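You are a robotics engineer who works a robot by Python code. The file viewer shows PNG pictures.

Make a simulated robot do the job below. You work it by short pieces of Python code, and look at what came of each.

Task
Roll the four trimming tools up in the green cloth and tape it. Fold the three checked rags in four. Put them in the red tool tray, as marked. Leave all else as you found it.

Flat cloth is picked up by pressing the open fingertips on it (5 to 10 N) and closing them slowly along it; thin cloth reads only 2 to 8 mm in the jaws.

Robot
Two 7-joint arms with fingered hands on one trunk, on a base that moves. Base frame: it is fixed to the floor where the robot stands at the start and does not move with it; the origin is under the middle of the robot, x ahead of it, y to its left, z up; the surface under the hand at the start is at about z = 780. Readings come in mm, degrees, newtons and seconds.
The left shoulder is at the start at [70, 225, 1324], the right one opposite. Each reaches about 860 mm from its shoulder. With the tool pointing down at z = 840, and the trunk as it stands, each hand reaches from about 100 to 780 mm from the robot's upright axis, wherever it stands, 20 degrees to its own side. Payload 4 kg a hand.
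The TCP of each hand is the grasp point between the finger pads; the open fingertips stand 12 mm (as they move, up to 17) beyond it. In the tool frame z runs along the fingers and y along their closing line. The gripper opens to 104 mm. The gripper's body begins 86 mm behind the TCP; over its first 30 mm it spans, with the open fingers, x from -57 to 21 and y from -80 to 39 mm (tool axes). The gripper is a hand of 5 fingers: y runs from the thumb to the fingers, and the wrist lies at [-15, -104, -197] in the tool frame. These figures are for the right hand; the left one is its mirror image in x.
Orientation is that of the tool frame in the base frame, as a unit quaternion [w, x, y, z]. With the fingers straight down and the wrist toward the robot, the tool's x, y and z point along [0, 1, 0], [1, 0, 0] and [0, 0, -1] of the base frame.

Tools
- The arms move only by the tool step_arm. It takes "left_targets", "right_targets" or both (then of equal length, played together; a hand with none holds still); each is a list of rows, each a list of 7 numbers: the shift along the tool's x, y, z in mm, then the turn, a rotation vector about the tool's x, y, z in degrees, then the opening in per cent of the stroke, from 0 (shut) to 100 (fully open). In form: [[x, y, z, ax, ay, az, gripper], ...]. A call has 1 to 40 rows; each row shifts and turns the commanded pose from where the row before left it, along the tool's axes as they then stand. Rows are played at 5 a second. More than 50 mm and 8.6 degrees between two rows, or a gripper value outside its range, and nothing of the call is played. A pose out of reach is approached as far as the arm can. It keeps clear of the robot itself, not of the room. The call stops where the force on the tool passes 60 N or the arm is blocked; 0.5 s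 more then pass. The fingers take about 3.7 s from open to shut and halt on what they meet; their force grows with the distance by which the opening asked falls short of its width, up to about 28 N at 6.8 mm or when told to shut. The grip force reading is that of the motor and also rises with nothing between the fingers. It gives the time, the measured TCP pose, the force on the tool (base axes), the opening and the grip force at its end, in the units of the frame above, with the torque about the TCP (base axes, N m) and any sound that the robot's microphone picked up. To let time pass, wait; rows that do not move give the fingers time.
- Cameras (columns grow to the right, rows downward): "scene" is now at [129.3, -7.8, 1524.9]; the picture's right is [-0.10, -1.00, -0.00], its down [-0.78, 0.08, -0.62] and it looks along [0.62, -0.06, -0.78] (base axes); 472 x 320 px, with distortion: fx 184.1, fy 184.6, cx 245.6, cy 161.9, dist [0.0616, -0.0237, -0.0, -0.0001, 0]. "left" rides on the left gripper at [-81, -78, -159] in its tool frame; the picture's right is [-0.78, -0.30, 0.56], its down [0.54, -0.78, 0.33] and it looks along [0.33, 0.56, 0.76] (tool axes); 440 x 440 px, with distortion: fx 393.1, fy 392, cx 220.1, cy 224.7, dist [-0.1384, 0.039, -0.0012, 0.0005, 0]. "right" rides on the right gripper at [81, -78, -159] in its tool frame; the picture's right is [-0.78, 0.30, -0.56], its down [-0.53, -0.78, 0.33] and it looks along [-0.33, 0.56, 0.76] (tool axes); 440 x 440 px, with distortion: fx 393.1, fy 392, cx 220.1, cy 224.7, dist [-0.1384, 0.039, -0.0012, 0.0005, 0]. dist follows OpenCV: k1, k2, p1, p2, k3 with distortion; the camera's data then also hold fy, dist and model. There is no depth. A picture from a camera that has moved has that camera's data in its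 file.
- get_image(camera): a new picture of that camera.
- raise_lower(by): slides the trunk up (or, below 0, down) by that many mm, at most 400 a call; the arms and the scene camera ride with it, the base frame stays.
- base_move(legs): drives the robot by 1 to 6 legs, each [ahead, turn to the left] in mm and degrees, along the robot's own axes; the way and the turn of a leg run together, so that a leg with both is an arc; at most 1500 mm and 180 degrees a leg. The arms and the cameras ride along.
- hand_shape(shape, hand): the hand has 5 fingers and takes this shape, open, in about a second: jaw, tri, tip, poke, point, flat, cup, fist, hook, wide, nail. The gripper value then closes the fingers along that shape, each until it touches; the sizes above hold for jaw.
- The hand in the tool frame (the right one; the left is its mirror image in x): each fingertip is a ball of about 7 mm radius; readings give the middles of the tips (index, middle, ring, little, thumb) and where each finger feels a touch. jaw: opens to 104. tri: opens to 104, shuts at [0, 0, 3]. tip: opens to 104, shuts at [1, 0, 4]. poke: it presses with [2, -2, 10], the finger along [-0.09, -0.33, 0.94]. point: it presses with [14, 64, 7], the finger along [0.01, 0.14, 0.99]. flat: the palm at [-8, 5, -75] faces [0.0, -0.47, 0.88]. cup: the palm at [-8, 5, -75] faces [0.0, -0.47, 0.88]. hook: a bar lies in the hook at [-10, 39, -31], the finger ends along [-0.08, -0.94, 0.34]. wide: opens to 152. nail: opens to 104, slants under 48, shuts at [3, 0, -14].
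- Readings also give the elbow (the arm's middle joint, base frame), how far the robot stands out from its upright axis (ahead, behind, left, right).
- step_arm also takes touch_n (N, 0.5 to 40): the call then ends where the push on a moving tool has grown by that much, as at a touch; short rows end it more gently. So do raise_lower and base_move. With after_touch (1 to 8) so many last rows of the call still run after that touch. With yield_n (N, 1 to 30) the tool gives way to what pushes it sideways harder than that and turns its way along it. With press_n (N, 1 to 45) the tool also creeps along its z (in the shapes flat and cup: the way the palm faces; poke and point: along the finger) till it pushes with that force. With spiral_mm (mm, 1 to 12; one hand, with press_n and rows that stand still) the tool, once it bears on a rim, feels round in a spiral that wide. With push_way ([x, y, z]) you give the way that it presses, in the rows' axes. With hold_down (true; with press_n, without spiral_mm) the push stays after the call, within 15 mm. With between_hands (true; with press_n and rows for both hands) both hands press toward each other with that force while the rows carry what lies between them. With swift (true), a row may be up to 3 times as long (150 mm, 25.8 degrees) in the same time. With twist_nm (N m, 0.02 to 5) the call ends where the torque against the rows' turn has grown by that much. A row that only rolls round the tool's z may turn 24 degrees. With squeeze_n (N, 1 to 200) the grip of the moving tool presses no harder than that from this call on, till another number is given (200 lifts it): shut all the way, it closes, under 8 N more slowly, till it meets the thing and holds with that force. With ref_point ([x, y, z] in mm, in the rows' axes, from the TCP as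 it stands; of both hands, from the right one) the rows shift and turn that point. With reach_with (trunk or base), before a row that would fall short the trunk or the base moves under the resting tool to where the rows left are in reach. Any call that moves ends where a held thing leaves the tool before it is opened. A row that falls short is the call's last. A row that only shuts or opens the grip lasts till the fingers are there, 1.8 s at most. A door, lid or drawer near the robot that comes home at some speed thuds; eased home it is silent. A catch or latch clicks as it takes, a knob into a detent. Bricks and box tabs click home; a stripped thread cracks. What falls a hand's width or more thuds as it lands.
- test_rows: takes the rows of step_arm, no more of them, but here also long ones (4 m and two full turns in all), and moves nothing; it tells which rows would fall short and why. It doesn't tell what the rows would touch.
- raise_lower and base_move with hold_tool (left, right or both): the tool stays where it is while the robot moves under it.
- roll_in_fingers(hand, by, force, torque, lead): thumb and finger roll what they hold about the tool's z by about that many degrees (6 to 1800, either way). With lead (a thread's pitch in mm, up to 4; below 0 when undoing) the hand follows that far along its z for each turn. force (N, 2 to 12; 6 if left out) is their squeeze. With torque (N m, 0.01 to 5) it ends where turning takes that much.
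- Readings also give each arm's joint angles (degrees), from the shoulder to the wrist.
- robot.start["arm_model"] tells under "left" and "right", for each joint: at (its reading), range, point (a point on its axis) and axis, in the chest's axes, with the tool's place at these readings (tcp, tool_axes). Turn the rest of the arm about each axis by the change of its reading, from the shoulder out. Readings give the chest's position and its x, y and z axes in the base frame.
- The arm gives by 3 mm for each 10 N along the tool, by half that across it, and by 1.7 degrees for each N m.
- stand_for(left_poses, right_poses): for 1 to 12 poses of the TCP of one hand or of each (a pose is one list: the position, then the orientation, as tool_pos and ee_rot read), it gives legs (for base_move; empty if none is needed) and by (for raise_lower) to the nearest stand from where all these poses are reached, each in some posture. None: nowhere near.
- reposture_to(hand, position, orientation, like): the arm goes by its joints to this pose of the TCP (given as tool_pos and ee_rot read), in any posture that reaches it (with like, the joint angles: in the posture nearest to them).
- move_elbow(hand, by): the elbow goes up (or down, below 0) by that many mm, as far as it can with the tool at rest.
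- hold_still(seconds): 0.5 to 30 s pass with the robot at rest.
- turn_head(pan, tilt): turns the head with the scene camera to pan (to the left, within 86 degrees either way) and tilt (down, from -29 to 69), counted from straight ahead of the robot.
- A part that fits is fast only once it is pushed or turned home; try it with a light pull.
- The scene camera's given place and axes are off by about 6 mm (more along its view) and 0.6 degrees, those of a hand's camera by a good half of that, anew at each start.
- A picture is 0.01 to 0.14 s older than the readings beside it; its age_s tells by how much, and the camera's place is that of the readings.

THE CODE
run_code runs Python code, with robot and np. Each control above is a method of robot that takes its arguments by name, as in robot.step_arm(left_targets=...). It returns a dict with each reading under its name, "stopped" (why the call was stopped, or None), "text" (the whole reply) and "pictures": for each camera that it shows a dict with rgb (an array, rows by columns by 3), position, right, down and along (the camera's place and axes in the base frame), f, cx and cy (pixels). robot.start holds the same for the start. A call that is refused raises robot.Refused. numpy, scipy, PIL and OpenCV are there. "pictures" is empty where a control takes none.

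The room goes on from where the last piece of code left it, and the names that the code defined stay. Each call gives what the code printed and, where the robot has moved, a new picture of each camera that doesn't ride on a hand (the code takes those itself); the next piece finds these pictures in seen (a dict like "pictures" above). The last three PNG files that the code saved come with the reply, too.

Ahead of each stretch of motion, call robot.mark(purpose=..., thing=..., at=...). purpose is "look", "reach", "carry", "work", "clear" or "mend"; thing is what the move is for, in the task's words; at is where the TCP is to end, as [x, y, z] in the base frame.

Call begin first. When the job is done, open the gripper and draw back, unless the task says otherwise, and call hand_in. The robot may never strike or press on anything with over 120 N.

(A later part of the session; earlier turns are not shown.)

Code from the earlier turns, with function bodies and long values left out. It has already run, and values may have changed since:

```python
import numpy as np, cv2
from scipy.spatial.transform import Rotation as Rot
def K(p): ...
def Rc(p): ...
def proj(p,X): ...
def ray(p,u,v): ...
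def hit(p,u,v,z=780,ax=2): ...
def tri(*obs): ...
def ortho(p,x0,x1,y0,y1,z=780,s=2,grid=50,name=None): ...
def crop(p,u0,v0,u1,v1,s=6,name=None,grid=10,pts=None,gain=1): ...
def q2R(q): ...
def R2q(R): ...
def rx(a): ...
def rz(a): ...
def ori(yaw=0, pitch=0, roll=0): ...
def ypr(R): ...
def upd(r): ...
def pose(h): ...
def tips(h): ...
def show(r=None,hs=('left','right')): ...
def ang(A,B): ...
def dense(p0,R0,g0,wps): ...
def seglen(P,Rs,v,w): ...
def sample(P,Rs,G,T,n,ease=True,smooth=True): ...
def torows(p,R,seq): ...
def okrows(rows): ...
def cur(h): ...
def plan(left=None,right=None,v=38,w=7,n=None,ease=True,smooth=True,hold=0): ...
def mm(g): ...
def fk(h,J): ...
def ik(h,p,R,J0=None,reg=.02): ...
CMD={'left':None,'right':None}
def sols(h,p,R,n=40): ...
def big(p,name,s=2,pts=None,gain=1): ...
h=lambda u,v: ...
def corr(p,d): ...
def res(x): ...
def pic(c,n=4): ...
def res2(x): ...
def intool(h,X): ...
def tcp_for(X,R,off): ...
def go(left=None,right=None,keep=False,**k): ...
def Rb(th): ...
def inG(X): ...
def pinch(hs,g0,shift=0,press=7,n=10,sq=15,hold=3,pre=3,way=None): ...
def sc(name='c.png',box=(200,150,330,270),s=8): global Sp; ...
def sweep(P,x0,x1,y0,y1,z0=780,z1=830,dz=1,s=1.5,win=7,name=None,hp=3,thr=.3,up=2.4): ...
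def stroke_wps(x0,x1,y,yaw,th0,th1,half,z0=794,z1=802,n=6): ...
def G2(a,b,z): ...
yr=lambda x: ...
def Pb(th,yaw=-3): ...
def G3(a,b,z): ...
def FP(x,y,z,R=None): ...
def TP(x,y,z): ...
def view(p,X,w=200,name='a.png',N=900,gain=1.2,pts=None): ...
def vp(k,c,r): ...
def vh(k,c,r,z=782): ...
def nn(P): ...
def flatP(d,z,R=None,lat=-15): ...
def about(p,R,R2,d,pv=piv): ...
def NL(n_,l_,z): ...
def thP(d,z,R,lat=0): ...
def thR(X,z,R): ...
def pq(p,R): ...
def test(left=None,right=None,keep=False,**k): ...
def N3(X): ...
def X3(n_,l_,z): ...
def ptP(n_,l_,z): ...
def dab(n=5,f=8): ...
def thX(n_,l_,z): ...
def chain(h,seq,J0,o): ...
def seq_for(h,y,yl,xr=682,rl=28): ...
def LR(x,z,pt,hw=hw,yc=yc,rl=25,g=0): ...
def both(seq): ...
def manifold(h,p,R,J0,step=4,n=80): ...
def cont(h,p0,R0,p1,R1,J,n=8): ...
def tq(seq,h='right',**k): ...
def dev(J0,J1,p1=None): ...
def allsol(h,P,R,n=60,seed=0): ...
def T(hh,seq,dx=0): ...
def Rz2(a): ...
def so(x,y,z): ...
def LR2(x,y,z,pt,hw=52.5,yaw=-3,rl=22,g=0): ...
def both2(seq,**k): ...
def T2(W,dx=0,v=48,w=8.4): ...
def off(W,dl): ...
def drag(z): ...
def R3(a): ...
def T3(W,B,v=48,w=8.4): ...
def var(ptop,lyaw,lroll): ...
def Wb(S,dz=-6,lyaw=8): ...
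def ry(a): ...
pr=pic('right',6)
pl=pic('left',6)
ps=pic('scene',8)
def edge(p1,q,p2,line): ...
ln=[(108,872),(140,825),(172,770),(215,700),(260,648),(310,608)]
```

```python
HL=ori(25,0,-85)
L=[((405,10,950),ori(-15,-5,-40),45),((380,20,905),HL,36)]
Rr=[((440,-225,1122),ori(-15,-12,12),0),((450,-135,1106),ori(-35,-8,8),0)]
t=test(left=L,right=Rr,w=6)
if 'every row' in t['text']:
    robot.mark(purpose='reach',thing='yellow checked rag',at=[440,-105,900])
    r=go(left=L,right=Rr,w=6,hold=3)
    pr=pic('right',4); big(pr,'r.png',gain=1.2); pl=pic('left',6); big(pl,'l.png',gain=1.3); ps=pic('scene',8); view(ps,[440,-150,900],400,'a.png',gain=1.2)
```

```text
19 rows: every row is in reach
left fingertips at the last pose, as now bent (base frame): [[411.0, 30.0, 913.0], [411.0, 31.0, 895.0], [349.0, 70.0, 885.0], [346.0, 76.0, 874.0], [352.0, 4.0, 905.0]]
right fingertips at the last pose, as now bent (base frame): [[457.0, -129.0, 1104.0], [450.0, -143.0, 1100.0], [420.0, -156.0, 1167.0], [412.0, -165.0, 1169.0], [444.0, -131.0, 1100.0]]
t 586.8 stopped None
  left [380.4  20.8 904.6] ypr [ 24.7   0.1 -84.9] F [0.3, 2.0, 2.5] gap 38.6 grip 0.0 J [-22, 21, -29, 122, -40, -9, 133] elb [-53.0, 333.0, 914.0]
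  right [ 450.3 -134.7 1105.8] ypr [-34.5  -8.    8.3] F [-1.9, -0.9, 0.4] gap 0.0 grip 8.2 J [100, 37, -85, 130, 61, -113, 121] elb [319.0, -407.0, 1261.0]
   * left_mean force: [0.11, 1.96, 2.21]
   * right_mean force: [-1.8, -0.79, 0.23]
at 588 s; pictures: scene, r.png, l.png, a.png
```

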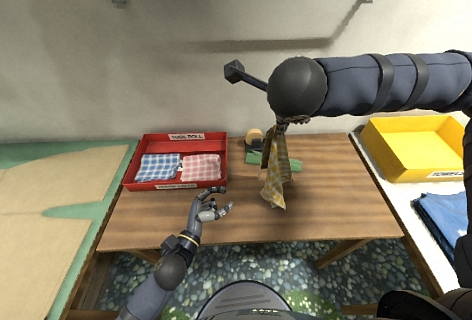

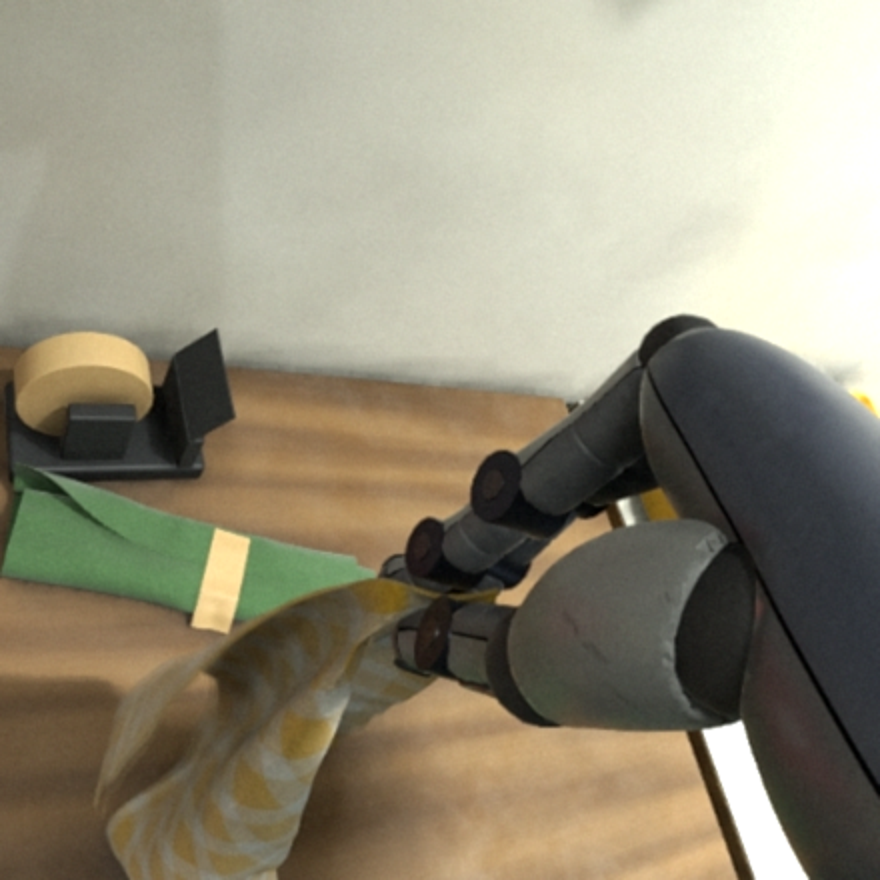

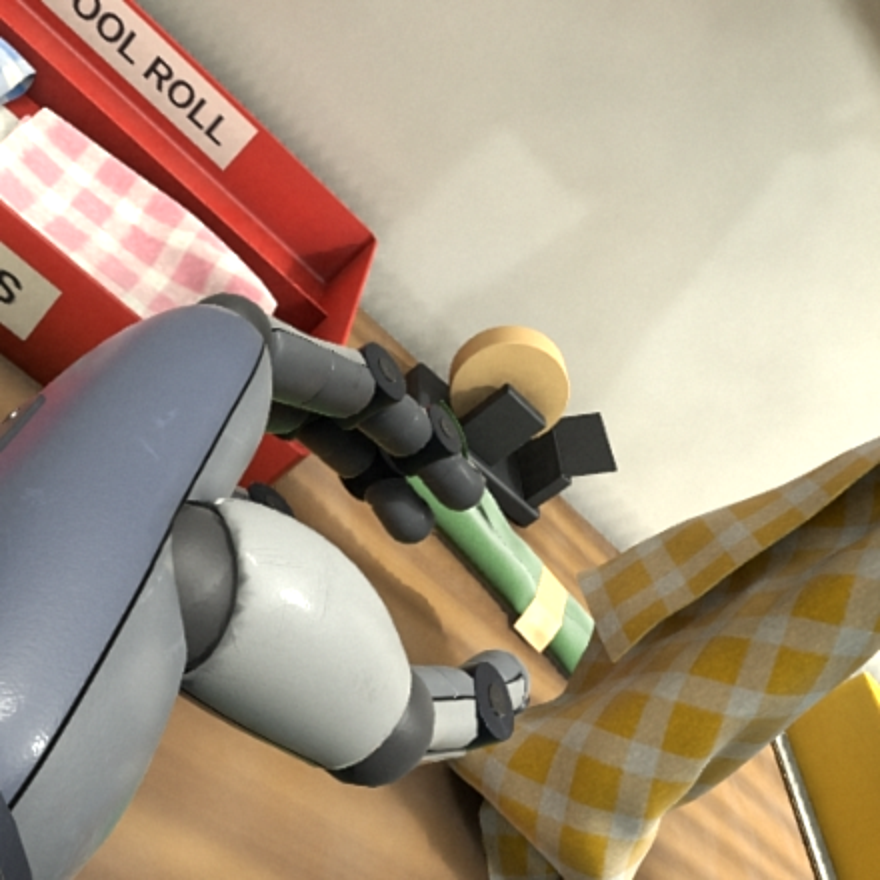

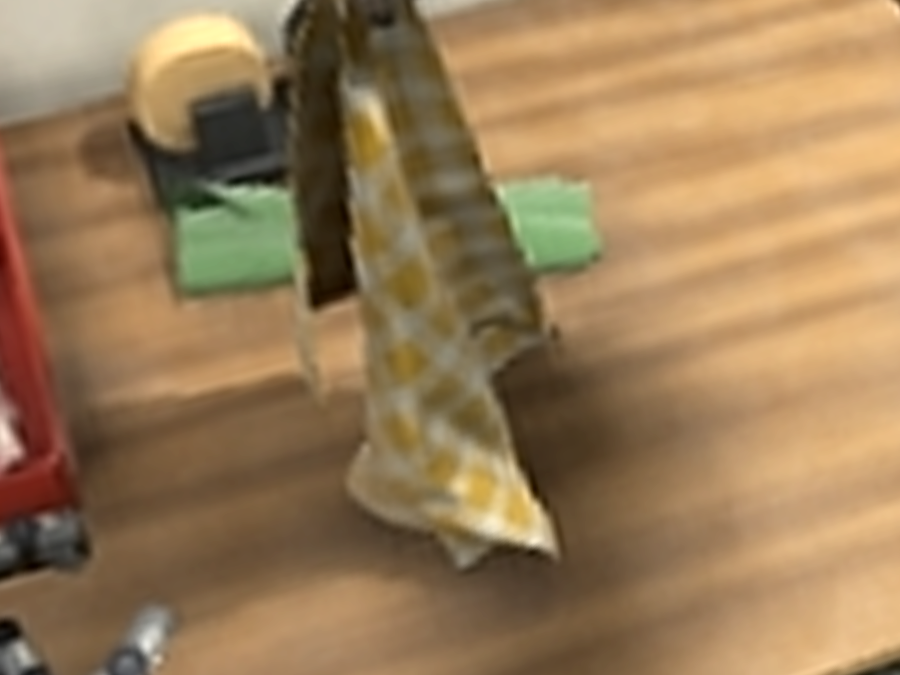

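```python
pr=pic('right',6); pl=pic('left',6); ps=pic('scene',8); view(ps,[440,-150,900],400,'a.png',gain=1.2); big(pr,'r.png',gain=1.3); big(pl,'l.png',gain=1.3)
print('A',tri((pl,*h(613,662)),(pr,*h(96,803)),vp('a',320,400)))
ln=[(96,803),(105,755),(120,707),(150,675),(200,652)]
for q in[(600,635),(588,605),(579,580)]: print('bot',edge(pl,q,pr,ln))
ln=[(96,803),(130,755),(170,700),(210,660),(260,618),(310,596)]
for q in[(650,628),(700,598),(760,550)]: print('side',edge(pl,q,pr,ln))
for z in(880,900,920):print(z,'ridge L',vh('a',366,380,z),vh('a',360,300,z),hit(pr,*h(160,795),z).round(),hit(pr,*h(195,745),z).round())
```

```text
A (array([442.9, -88.9, 881.7]), [10.5, 10.0, 0.5])
bot (array([447., -86., 882.]), 9.2)
bot (array([457., -85., 882.]), 0.0)
bot (array([486., -97., 873.]), 0.0)
side (array([ 545., -212.,  848.]), 0.0)
side (array([ 532., -197.,  888.]), 0.0)
side (array([ 513., -168.,  935.]), 0.2)
880 ridge L [ 446.1 -111.5  880. ] [ 489.3 -125.3  880. ] [ 449. -110.  880.] [ 468. -130.  880.]
900 ridge L [ 433.3 -107.6  900. ] [ 474.9 -120.9  900. ] [ 446. -106.  900.] [ 465. -125.  900.]
920 ridge L [ 420.6 -103.7  920. ] [ 460.5 -116.4  920. ] [ 444. -102.  920.] [ 461. -120.  920.]
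at 588 s; pictures: a.png, r.png, l.png
```

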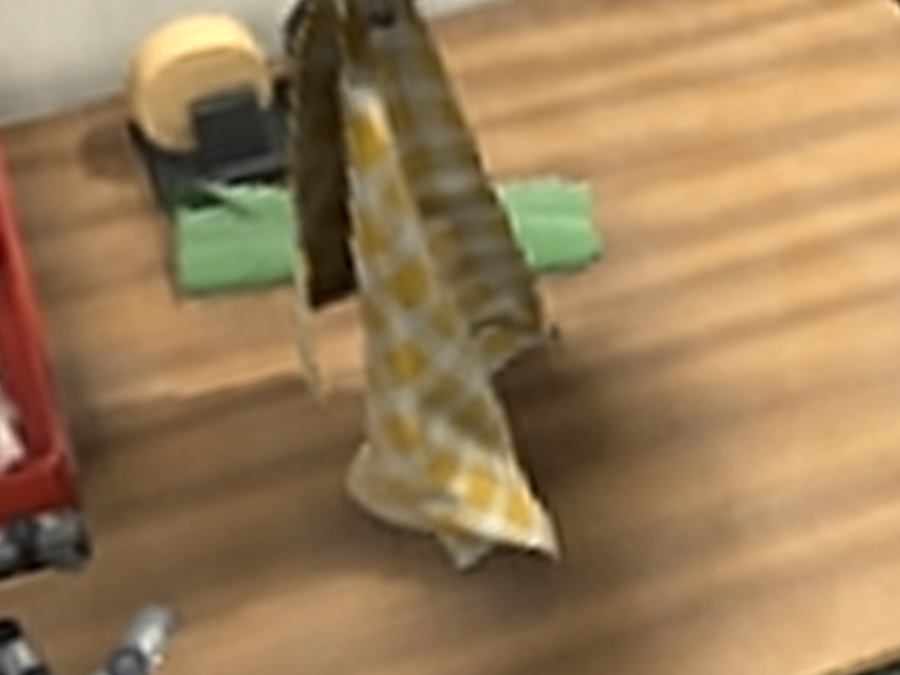

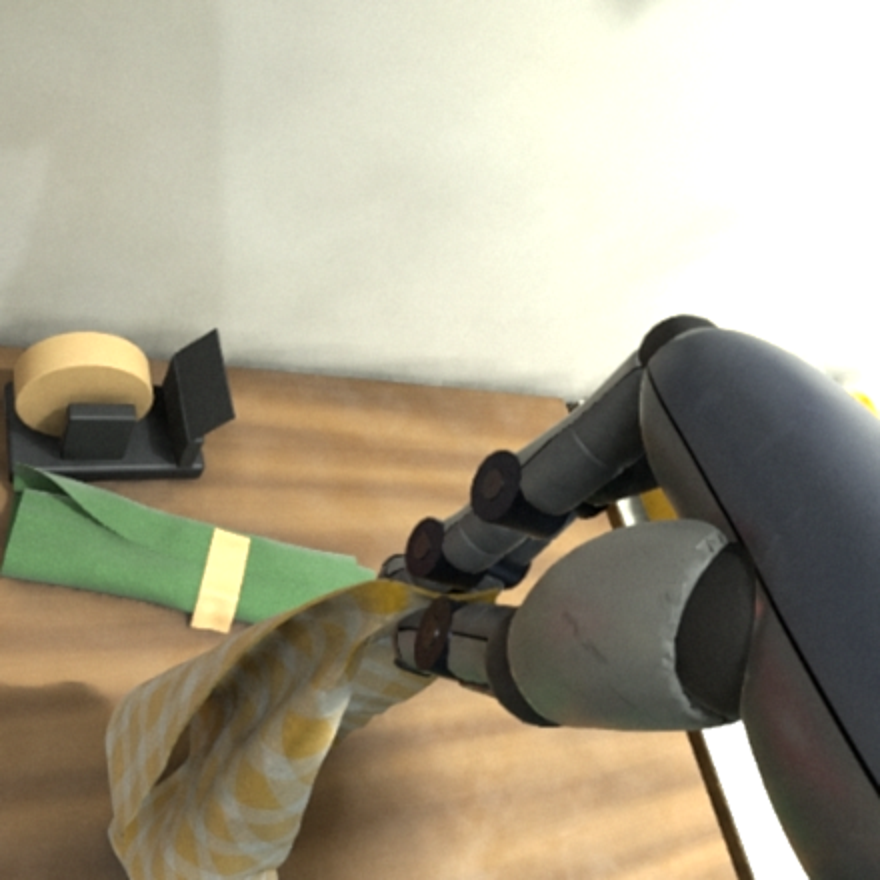

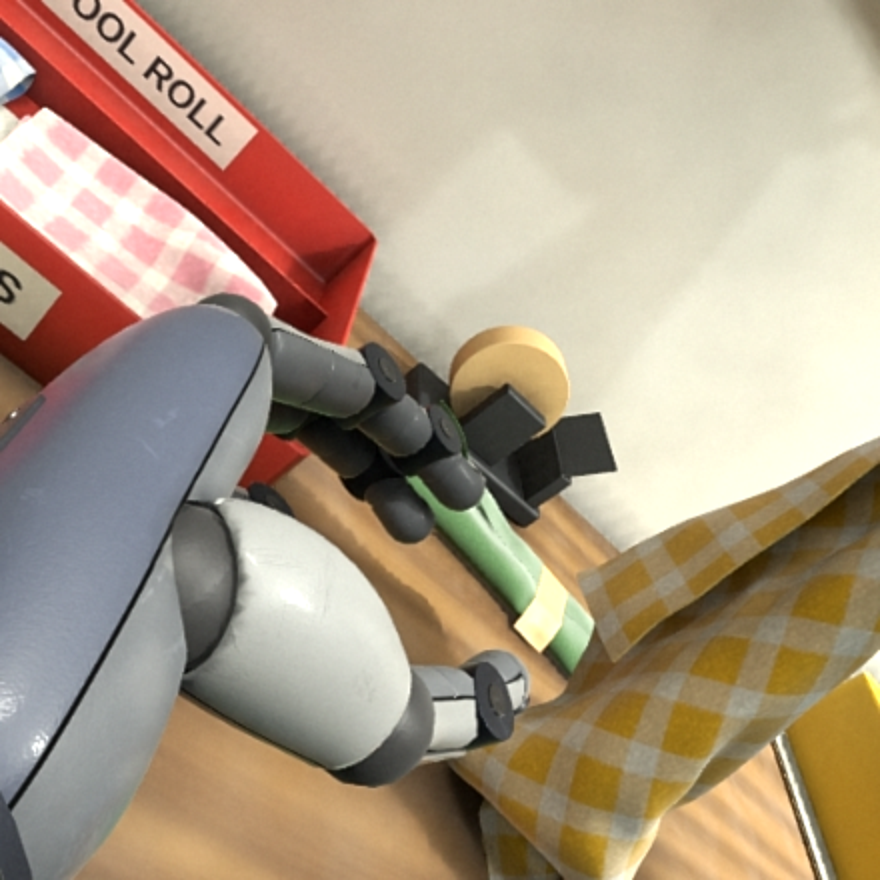

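```python
P,e=tri((pl,*h(613,662)),vp('a',320,400)); print(P,e,2*proj(pr,P[None]))
view(pr,P+[20,0,0],150,'b.png',gain=1.5,pts=None)
ln=[(122,835),(112,790),(107,735),(125,700),(160,675),(200,652)]
for q in[(600,635),(588,605),(579,580)]: print('bot',edge(pl,q,pr,ln))
ln=[(122,835),(150,785),(190,718),(230,660),(270,615),(310,596)]
for q in[(650,628),(700,598),(760,550)]: print('side',edge(pl,q,pr,ln))
print(tri((pl,*h(580,578)),vp('a',303,300)))
```

```text
[435.4 -89.7 885.6] [4.9, 4.9] [[118.3 833.2]]
bot (array([446., -91., 881.]), 0.2)
bot (array([464., -91., 878.]), 0.0)
bot (array([482., -93., 875.]), 0.0)
side (array([434., -88., 904.]), 0.0)
side (array([ 531., -196.,  888.]), 0.2)
side (array([441., -89., 952.]), 0.0)
(array([ 502. , -104.9,  869.9]), [5.2, 5.2])
at 588 s; pictures: b.png
```

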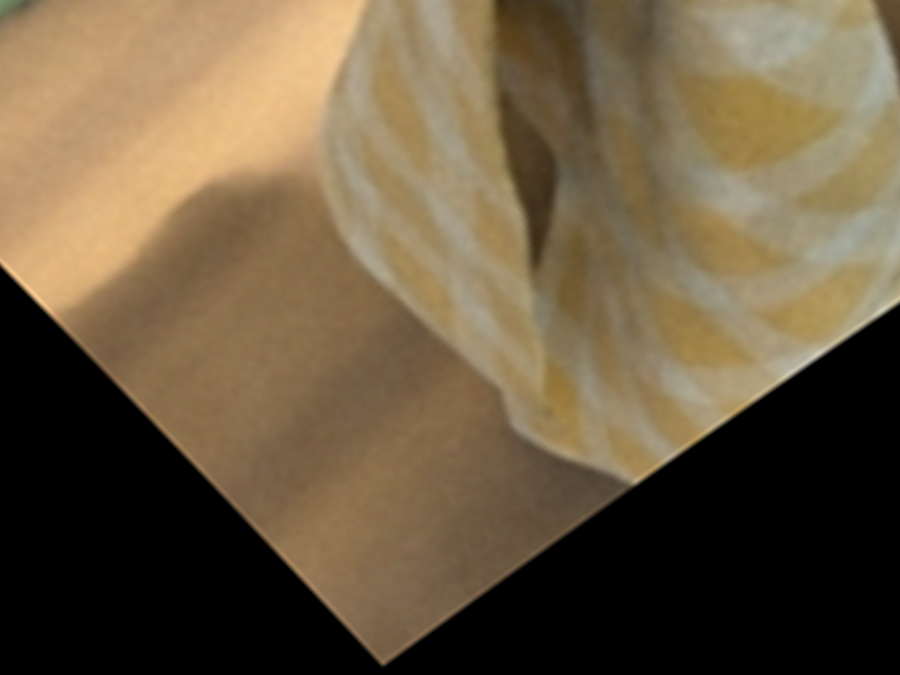

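```python
print(tri((pl,*h(613,662)),vp('b',543,408),vp('a',320,400)),tri((pl,*h(613,662)),vp('b',543,408)))
for ly in(40,50,60,70):
    HL=ori(ly,0,-85); T('left',[((405,-65,902),HL,34),((425,-88,902),HL,34),((454,-88,902),HL,34),((440,-30,1000),ori(ly*.6,-10,-65),0)])
```

```text
(array([435.9, -90.3, 885.3]), [4.8, 0.6, 5.1]) (array([434.7, -92.7, 882.4]), [1.9, 1.9])
left 0 8 every row is in reach
left 0 9 every row is in reach
left 0 10 every row is in reach
left 0 11 every row is in reach
at 588 s; pictures: scene
```

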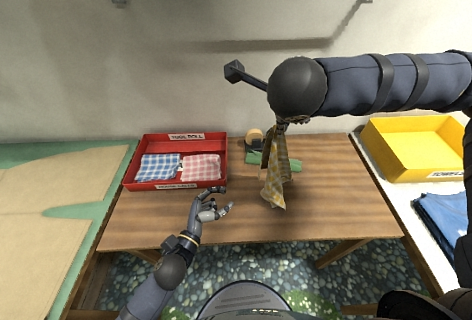

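```python
HL=ori(65,0,-85)
L=[((385,-35,903),ori(48,0,-85),34),((412,-80,902),HL,32)]
t=test(left=L)
if 'every row' in t['text']:
    r=go(left=L); print(tips('left').round())
    pr=pic('right',4); big(pr,'r.png',gain=1.2); pl=pic('left',6); big(pl,'l.png',gain=1.3); ps=pic('scene',8); view(ps,[435,-100,900],200,'a.png',gain=1.2)
```

```text
8 rows: every row is in reach
left fingertips at the last pose, as now bent (base frame): [[427.0, -59.0, 911.0], [426.0, -58.0, 894.0], [357.0, -62.0, 883.0], [350.0, -61.0, 872.0], [403.0, -106.0, 903.0]]
t 590.7 stopped None
  left [412.6 -80.3 903.2] ypr [ 65.3   0.1 -85. ] F [0.0, 2.6, 2.5] gap 31.7 grip 0.0 J [-7, -7, -58, 96, -92, -70, 168] elb [22.0, 169.0, 884.0]
[[ 426.  -61.  911.]
 [ 426.  -60.  894.]
 [ 358.  -63.  883.]
 [ 350.  -61.  872.]
 [ 405. -104.  902.]]
at 592 s; pictures: scene, r.png, l.png, a.png
```

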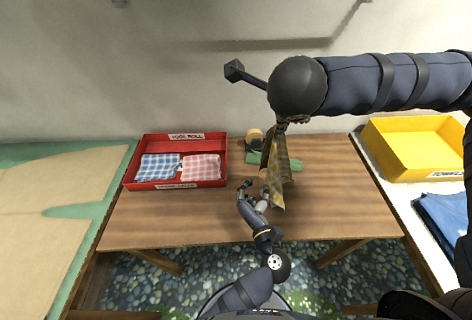

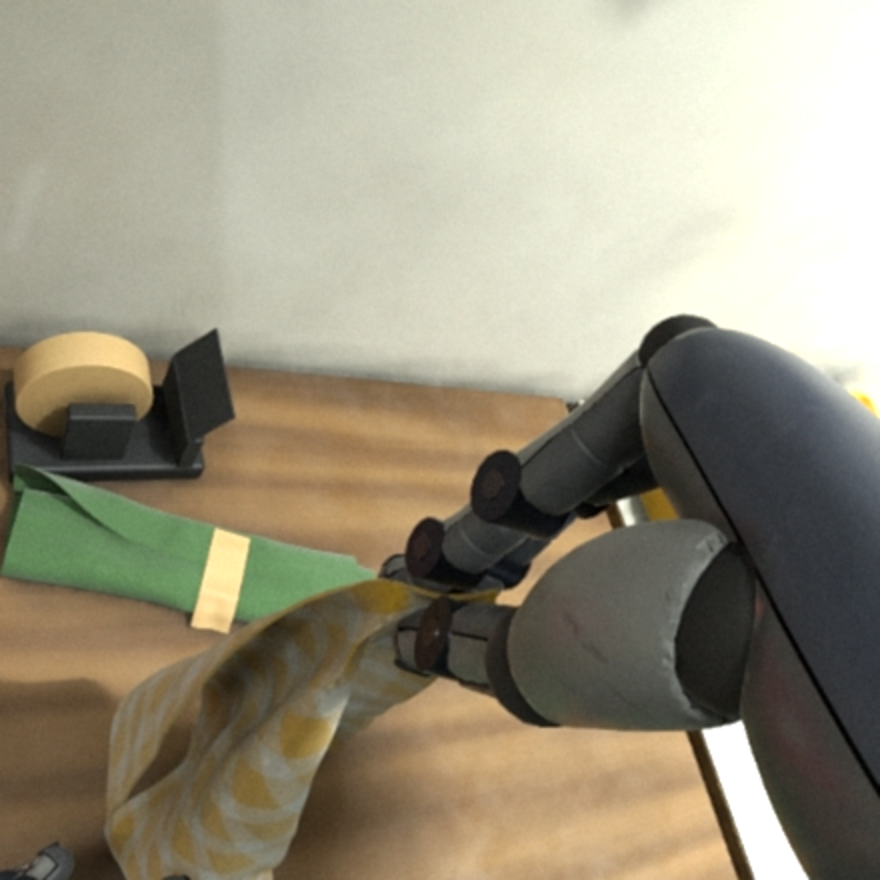

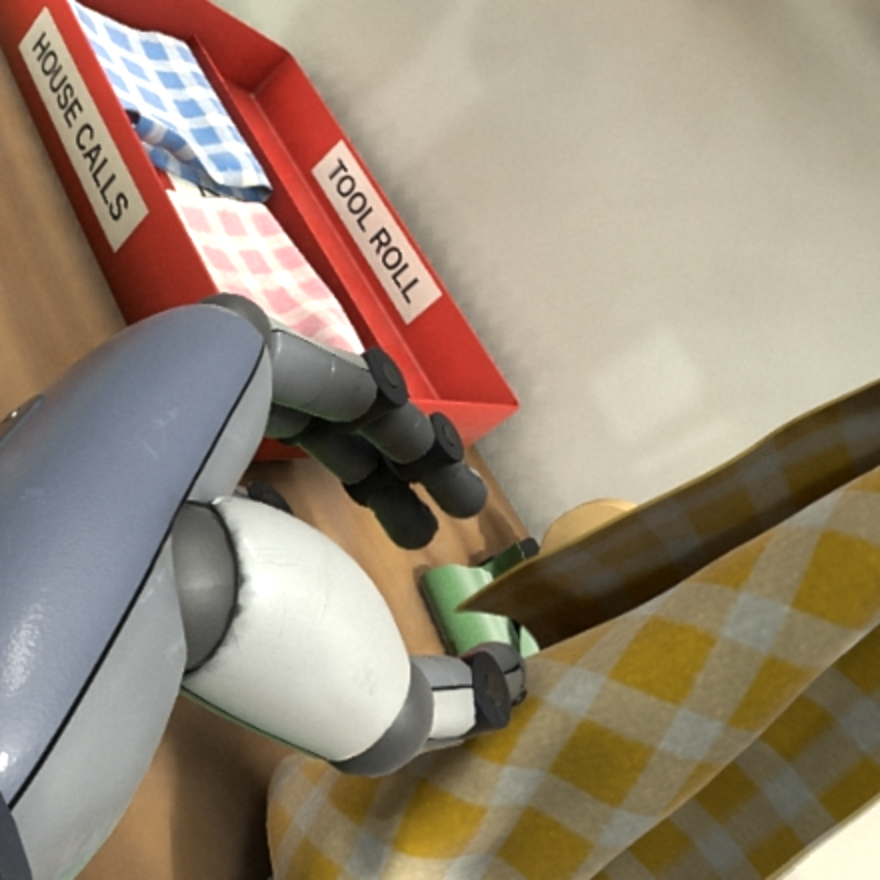

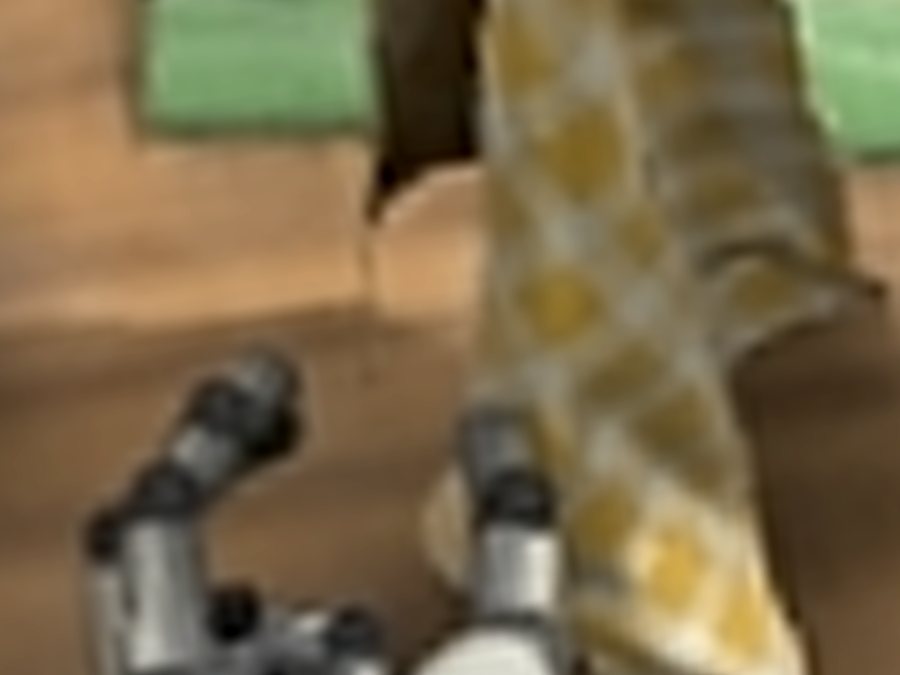

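```python
A_,e=tri((pl,*h(457,608)),vp('a',370,380)); print(A_,e)
print([hit(pl,*h(*q),A_[1],1).round() for q in[(520,566),(600,525)]], [hit(*vp('a',*q),900,2).round() for q in[(368,300),(483,330),(483,250)]])
print([hit(pl,*h(560,642),x,0).round() for x in(430,445,460)])
```

```text
[438.4 -83.7 885.5] [1.6, 1.6]
[array([493., -84., 885.]), array([879., -84., 796.])] [array([450., -85., 900.]), array([ 435., -108.,  900.]), array([ 456., -114.,  900.])]
[array([ 430., -107.,  911.]), array([ 445., -109.,  905.]), array([ 460., -110.,  898.])]
at 592 s; pictures: none, as the robot has not moved
```

```python
r=go(left=[((432,-73,903),HL,30),((461,-74,903),HL,28)],n=5,quiet=True)
pl=pic('left',3); big(pl,'r.png',gain=1.3)
r=go(left=[((456,-85,903),HL,0)],n=7,ease=False,hold=3,keep=True,squeeze_n=8)
pl=pic('left',4); big(pl,'l.png',gain=1.3); ps=pic('scene',6); view(ps,[450,-100,900],200,'a.png',gain=1.2)
```

```text
t 596.5 stopped None
  left [456.  -85.2 903.2] ypr [ 65.1   0.2 -85.1] F [-0.6, 2.6, 0.8] gap 0.0 grip 8.0 J [12, -2, -70, 91, -74, -83, 170] elb [126.0, 195.0, 888.0]
   * left_mean force: [-0.54, 2.44, 0.84]
   * right_mean force: [-1.99, -2.03, 0.17]
at 597 s; pictures: scene, r.png, l.png, a.png
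```

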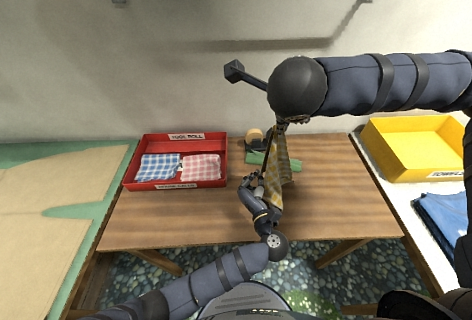

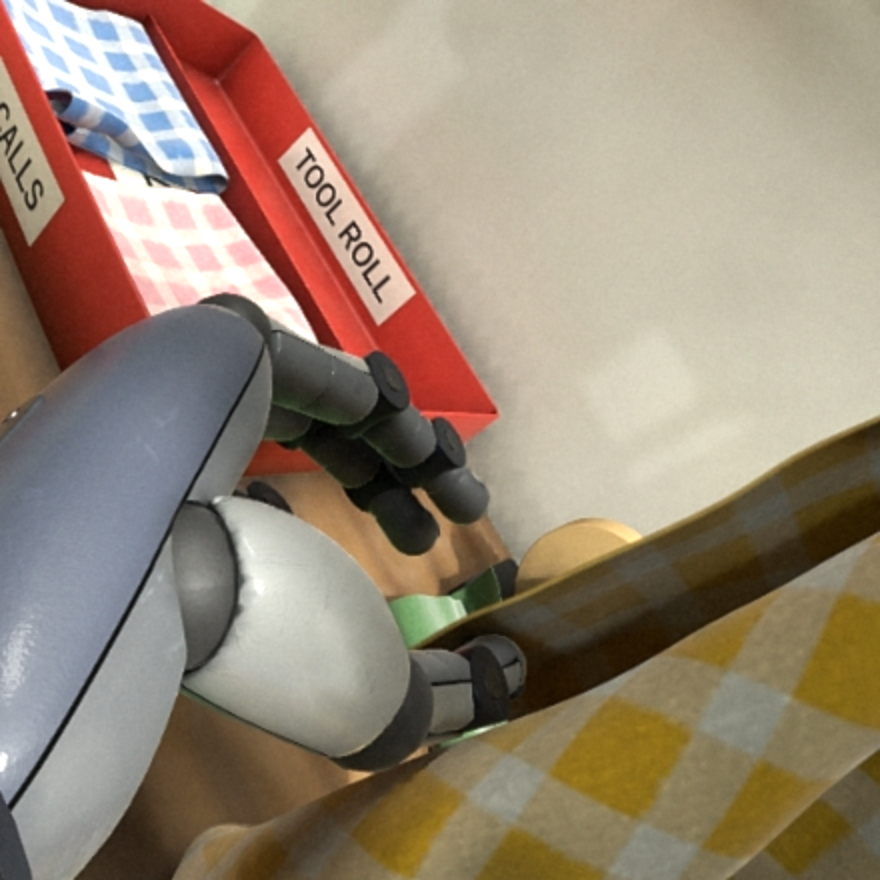

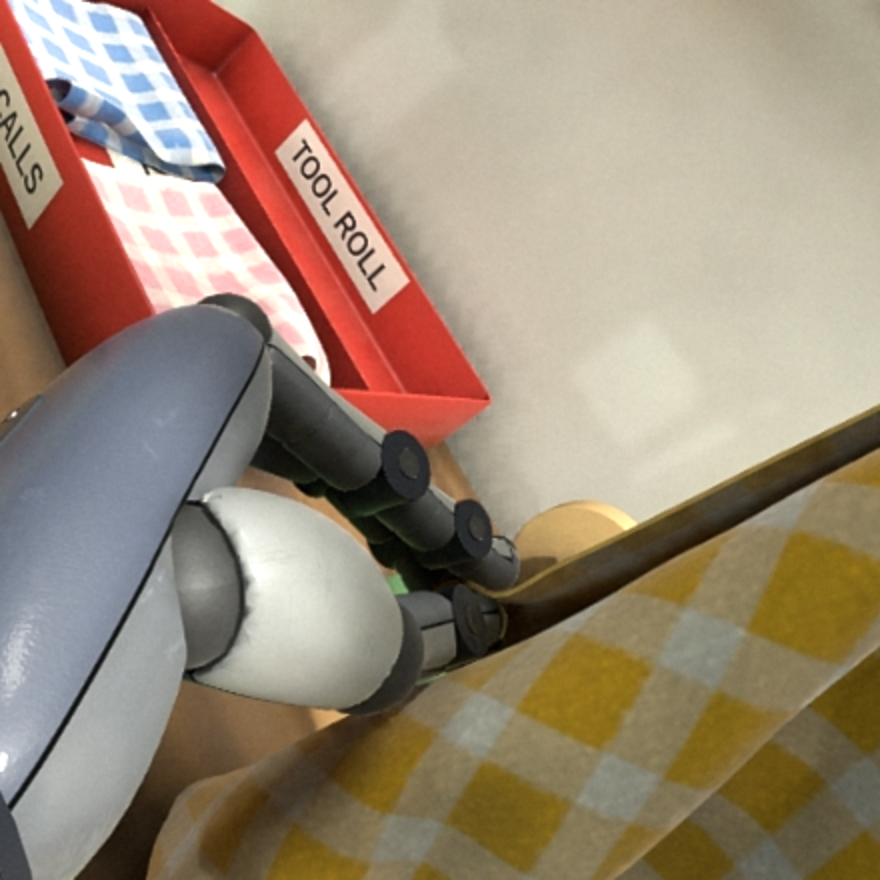

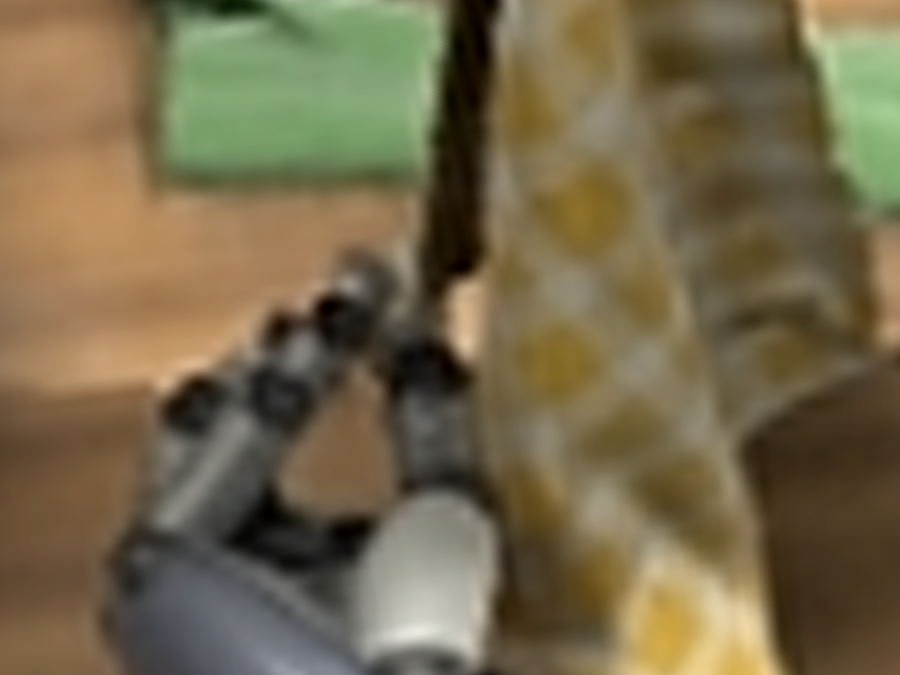

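```python
L=[((452,-49,949),ori(44,-4,-68),0),((450,-25,1027),ori(20,-14,-42),0),((450,-29,1135),ori(-2,-24,-16),0)]
Rr=[((450,-165,1115),ori(-24,-12,14),0),((450,-200,1128),ori(-12,-18,23),0),((447,-235,1135),ori(-2,-24,31),0)]
for k in CMD: CMD[k]=None
rows,_=plan(left=L,right=Rr,v=22,w=6)
def trace(hh,rows):
    p,R=pose(hh)[:2]; out=[]
    for w_ in rows:
        p=p+R@np.array(w_[:3]); R=R@Rot.from_rotvec(np.radians(w_[3:6])).as_matrix(); out.append(p)
    return np.array(out)
print(np.linalg.norm(trace('left',rows['left'])-trace('right',rows['right']),axis=1).round())
t=test(left=L,right=Rr,v=22,w=6)
```

```text
[208. 207. 205. 204. 203. 202. 202. 203. 203. 203. 203. 202. 200. 200. 200. 202. 205. 206.]
18 rows: every row is in reach
left fingertips at the last pose, as now bent (base frame): [[449.0, -38.0, 1134.0], [455.0, -22.0, 1130.0], [423.0, 14.0, 1180.0], [422.0, 26.0, 1182.0], [441.0, -28.0, 1127.0]]
right fingertips at the last pose, as now bent (base frame): [[448.0, -225.0, 1138.0], [453.0, -238.0, 1129.0], [423.0, -289.0, 1174.0], [422.0, -302.0, 1171.0], [441.0, -233.0, 1128.0]]
at 597 s; pictures: scene
```

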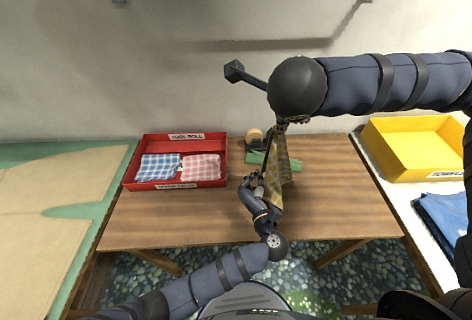

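```python
robot.mark(purpose='carry',thing='yellow checked rag',at=[340,-132,1135])
r=go(left=L,right=Rr,v=22,w=6)
if not r['stopped']:
    r=upd(robot.base_move(legs=[[-110,0]])); show(r); print(r['robot x, y, heading'])
pr=pic('right',4); big(pr,'r.png',gain=1.2); pl=pic('left',4); big(pl,'l.png',gain=1.2); ps=pic('scene',6); view(ps,[345,-130,950],560,'a.png',gain=1.2)
```

```text
t 600.9 stopped None
  left [ 449.   -28.6 1134.6] ypr [ -2.3 -24.  -16. ] F [0.8, 2.6, 0.5] gap 0.0 grip 7.7 J [63, 13, -54, 132, 17, -109, 72] elb [344.0, 283.0, 1069.0]
  right [ 446.1 -235.2 1135.7] ypr [ -2.3 -24.1  30.9] F [-3.0, -1.2, -1.3] gap 0.0 grip 8.1 J [92, 92, -85, 139, 57, -36, 73] elb [56.0, -556.0, 1210.0]
t 602.6 stopped None
  left [ 338.1  -27.5 1135.5] ypr [ -2.2 -24.1 -16.1] F [-0.5, 0.7, 0.5] gap 0.0 grip 8.4 J [63, 13, -54, 132, 17, -109, 72] elb [234.1, 284.0, 1069.0]
  right [ 335.7 -234.2 1136.3] ypr [ -2.2 -24.2  30.9] F [-2.4, -1.3, -1.8] gap 0.0 grip 8.2 J [92, 92, -85, 139, 57, -36, 73] elb [-52.0, -555.0, 1211.0]
[-132.4, -0.4, 0.1]
at 606 s; pictures: scene, r.png, l.png, a.png
```

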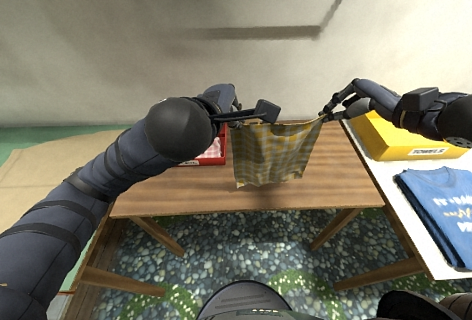

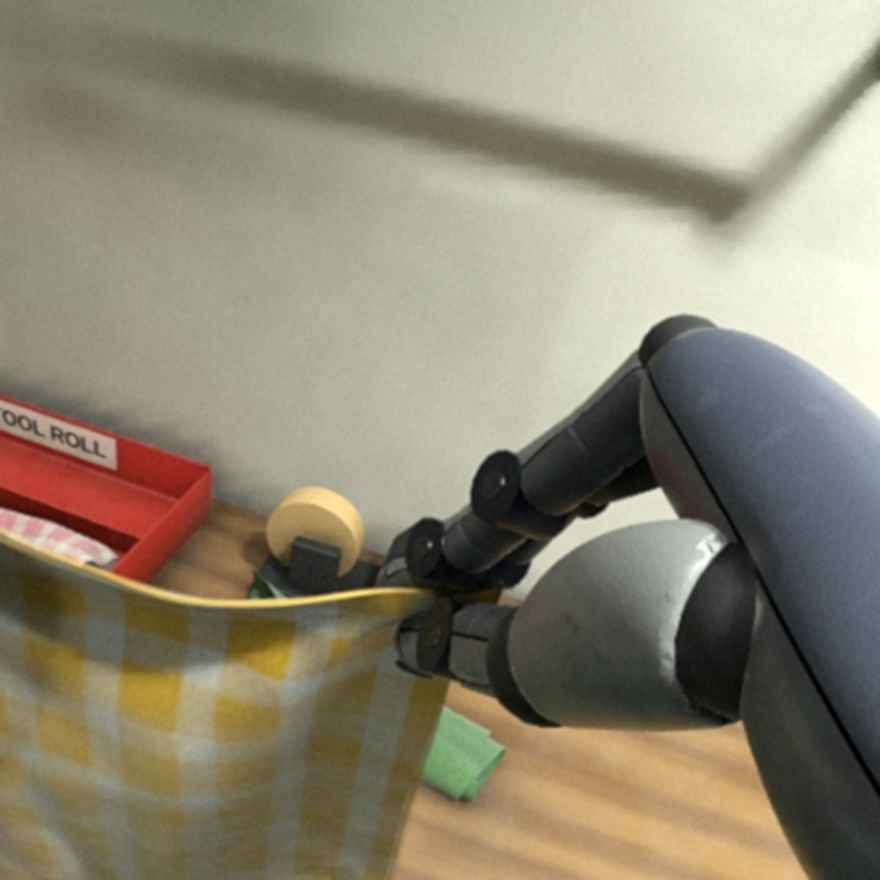

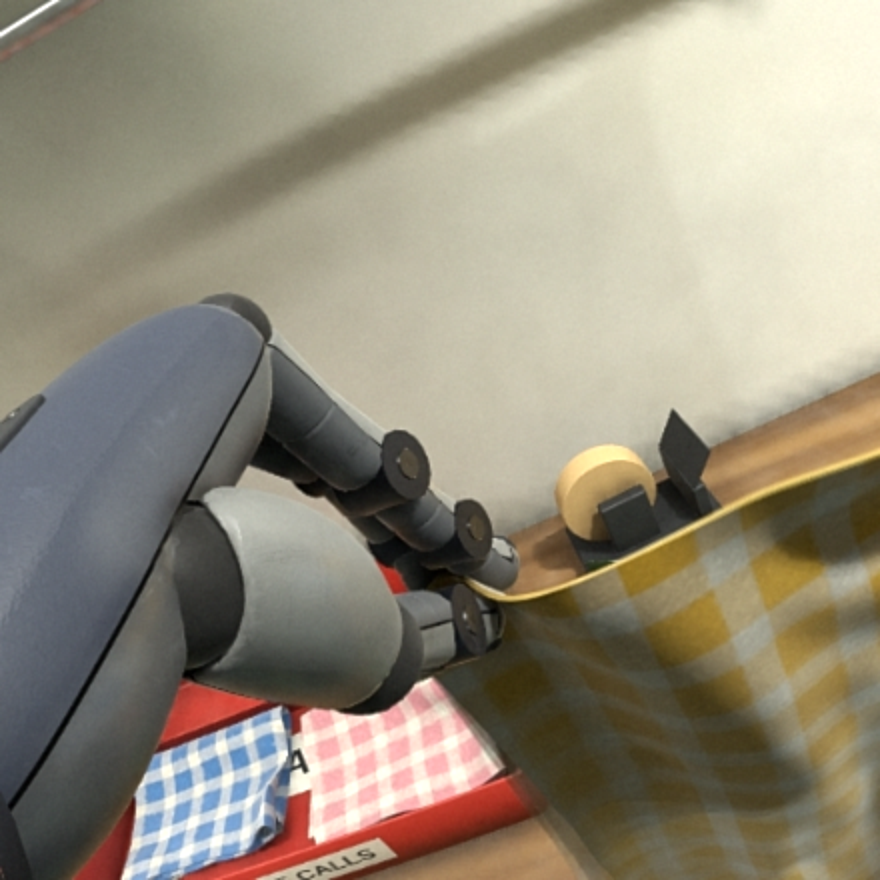

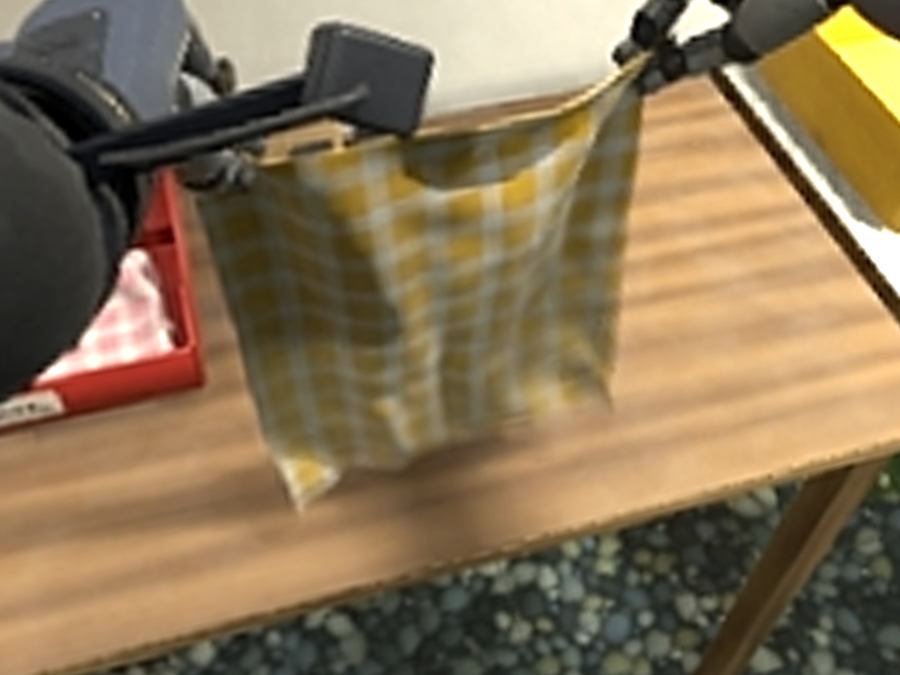

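```python
ps=pic('scene',6); view(ps,[345,-130,950],560,'a.png',gain=1.3)
for z in(825,840,855): print(z,vh('a',300,510,z),vh('a',608,405,z),vh('a',440,450,z))
def Wy(S,hw=106.5,yaw=-2,rl=-17,rr=30):
    W=both2(S,hw=hw,yaw=yaw); return dict(left=[(p,ori(yaw,s[3],rl),g) for (p,R,g),s in zip(W['left'],S)],right=[(p,ori(yaw,s[3],rr),g) for (p,R,g),s in zip(W['right'],S)])
Sy=[(338,-132,1090,-28),(365,-132,1072,-32),(410,-132,1040,-38),(465,-132,985,-42),(505,-132,930,-42)]
T2(Wy(Sy+[(455,-132,895,-44),(385,-132,806,-47)]),0,30,6)
```

```text
825 [329.6 -14.9 825. ] [ 337.9 -253.5  825. ] [ 342.9 -121.9  825. ]
840 [321.1 -14.7 840. ] [ 329.2 -247.2  840. ] [ 334.1 -119.   840. ]
855 [312.6 -14.5 855. ] [ 320.5 -240.8  855. ] [ 325.3 -116.   855. ]
0 16 ['every row is in reach']
at 608 s; pictures: scene, a.png
```

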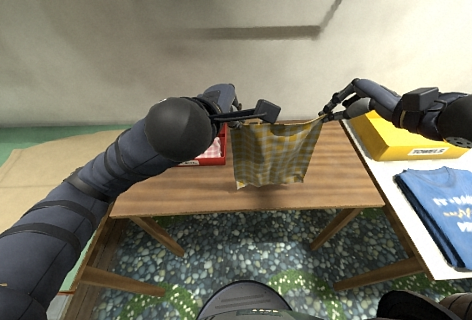

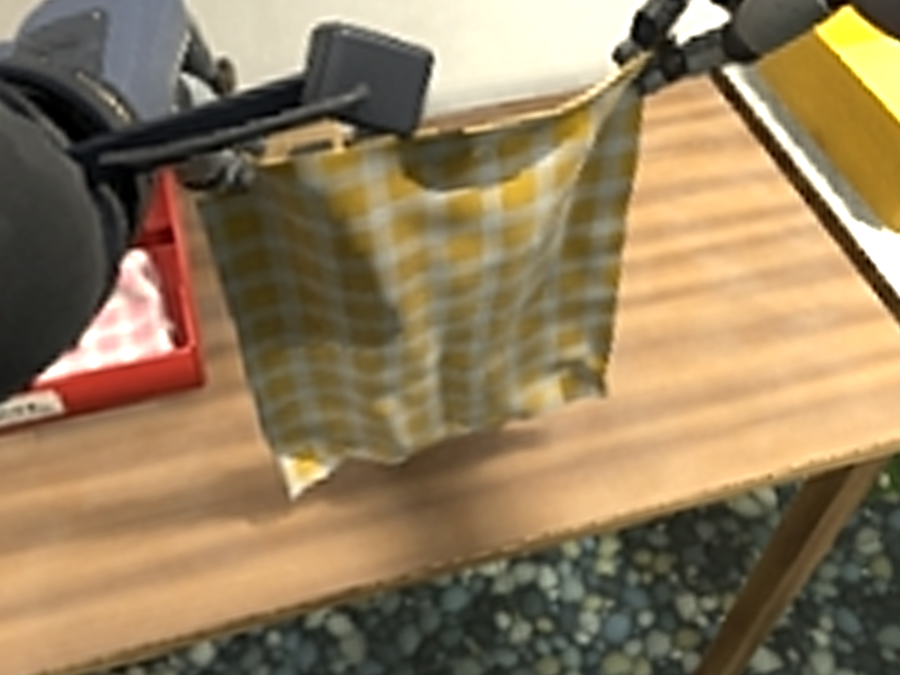

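```python
robot.mark(purpose='work',thing='yellow checked rag',at=[505,-132,930])
r=go(**Wy(Sy),v=20)
ps=pic('scene',6); ortho(ps,280,600,-330,70,z=783,s=2.5,name='o.png'); view(ps,[430,-130,820],520,'a.png',gain=1.0)
```

```text
t 612.0 stopped None
  left [510.  -26.5 929. ] ypr [ -1.7 -42.  -17.1] F [0.0, 0.0, 1.9] gap 0.0 grip 7.9 J [45, 21, -70, 95, -26, -51, 90] elb [167.0, 327.0, 990.0]
  right [ 501.9 -238.7  928.6] ypr [ -2.2 -41.8  30.2] F [-2.7, -1.6, -0.2] gap 0.0 grip 7.7 J [58, 62, -89, 98, -63, -25, 160] elb [84.0, -507.0, 1116.0]
at 612 s; pictures: scene, o.png, a.png
```

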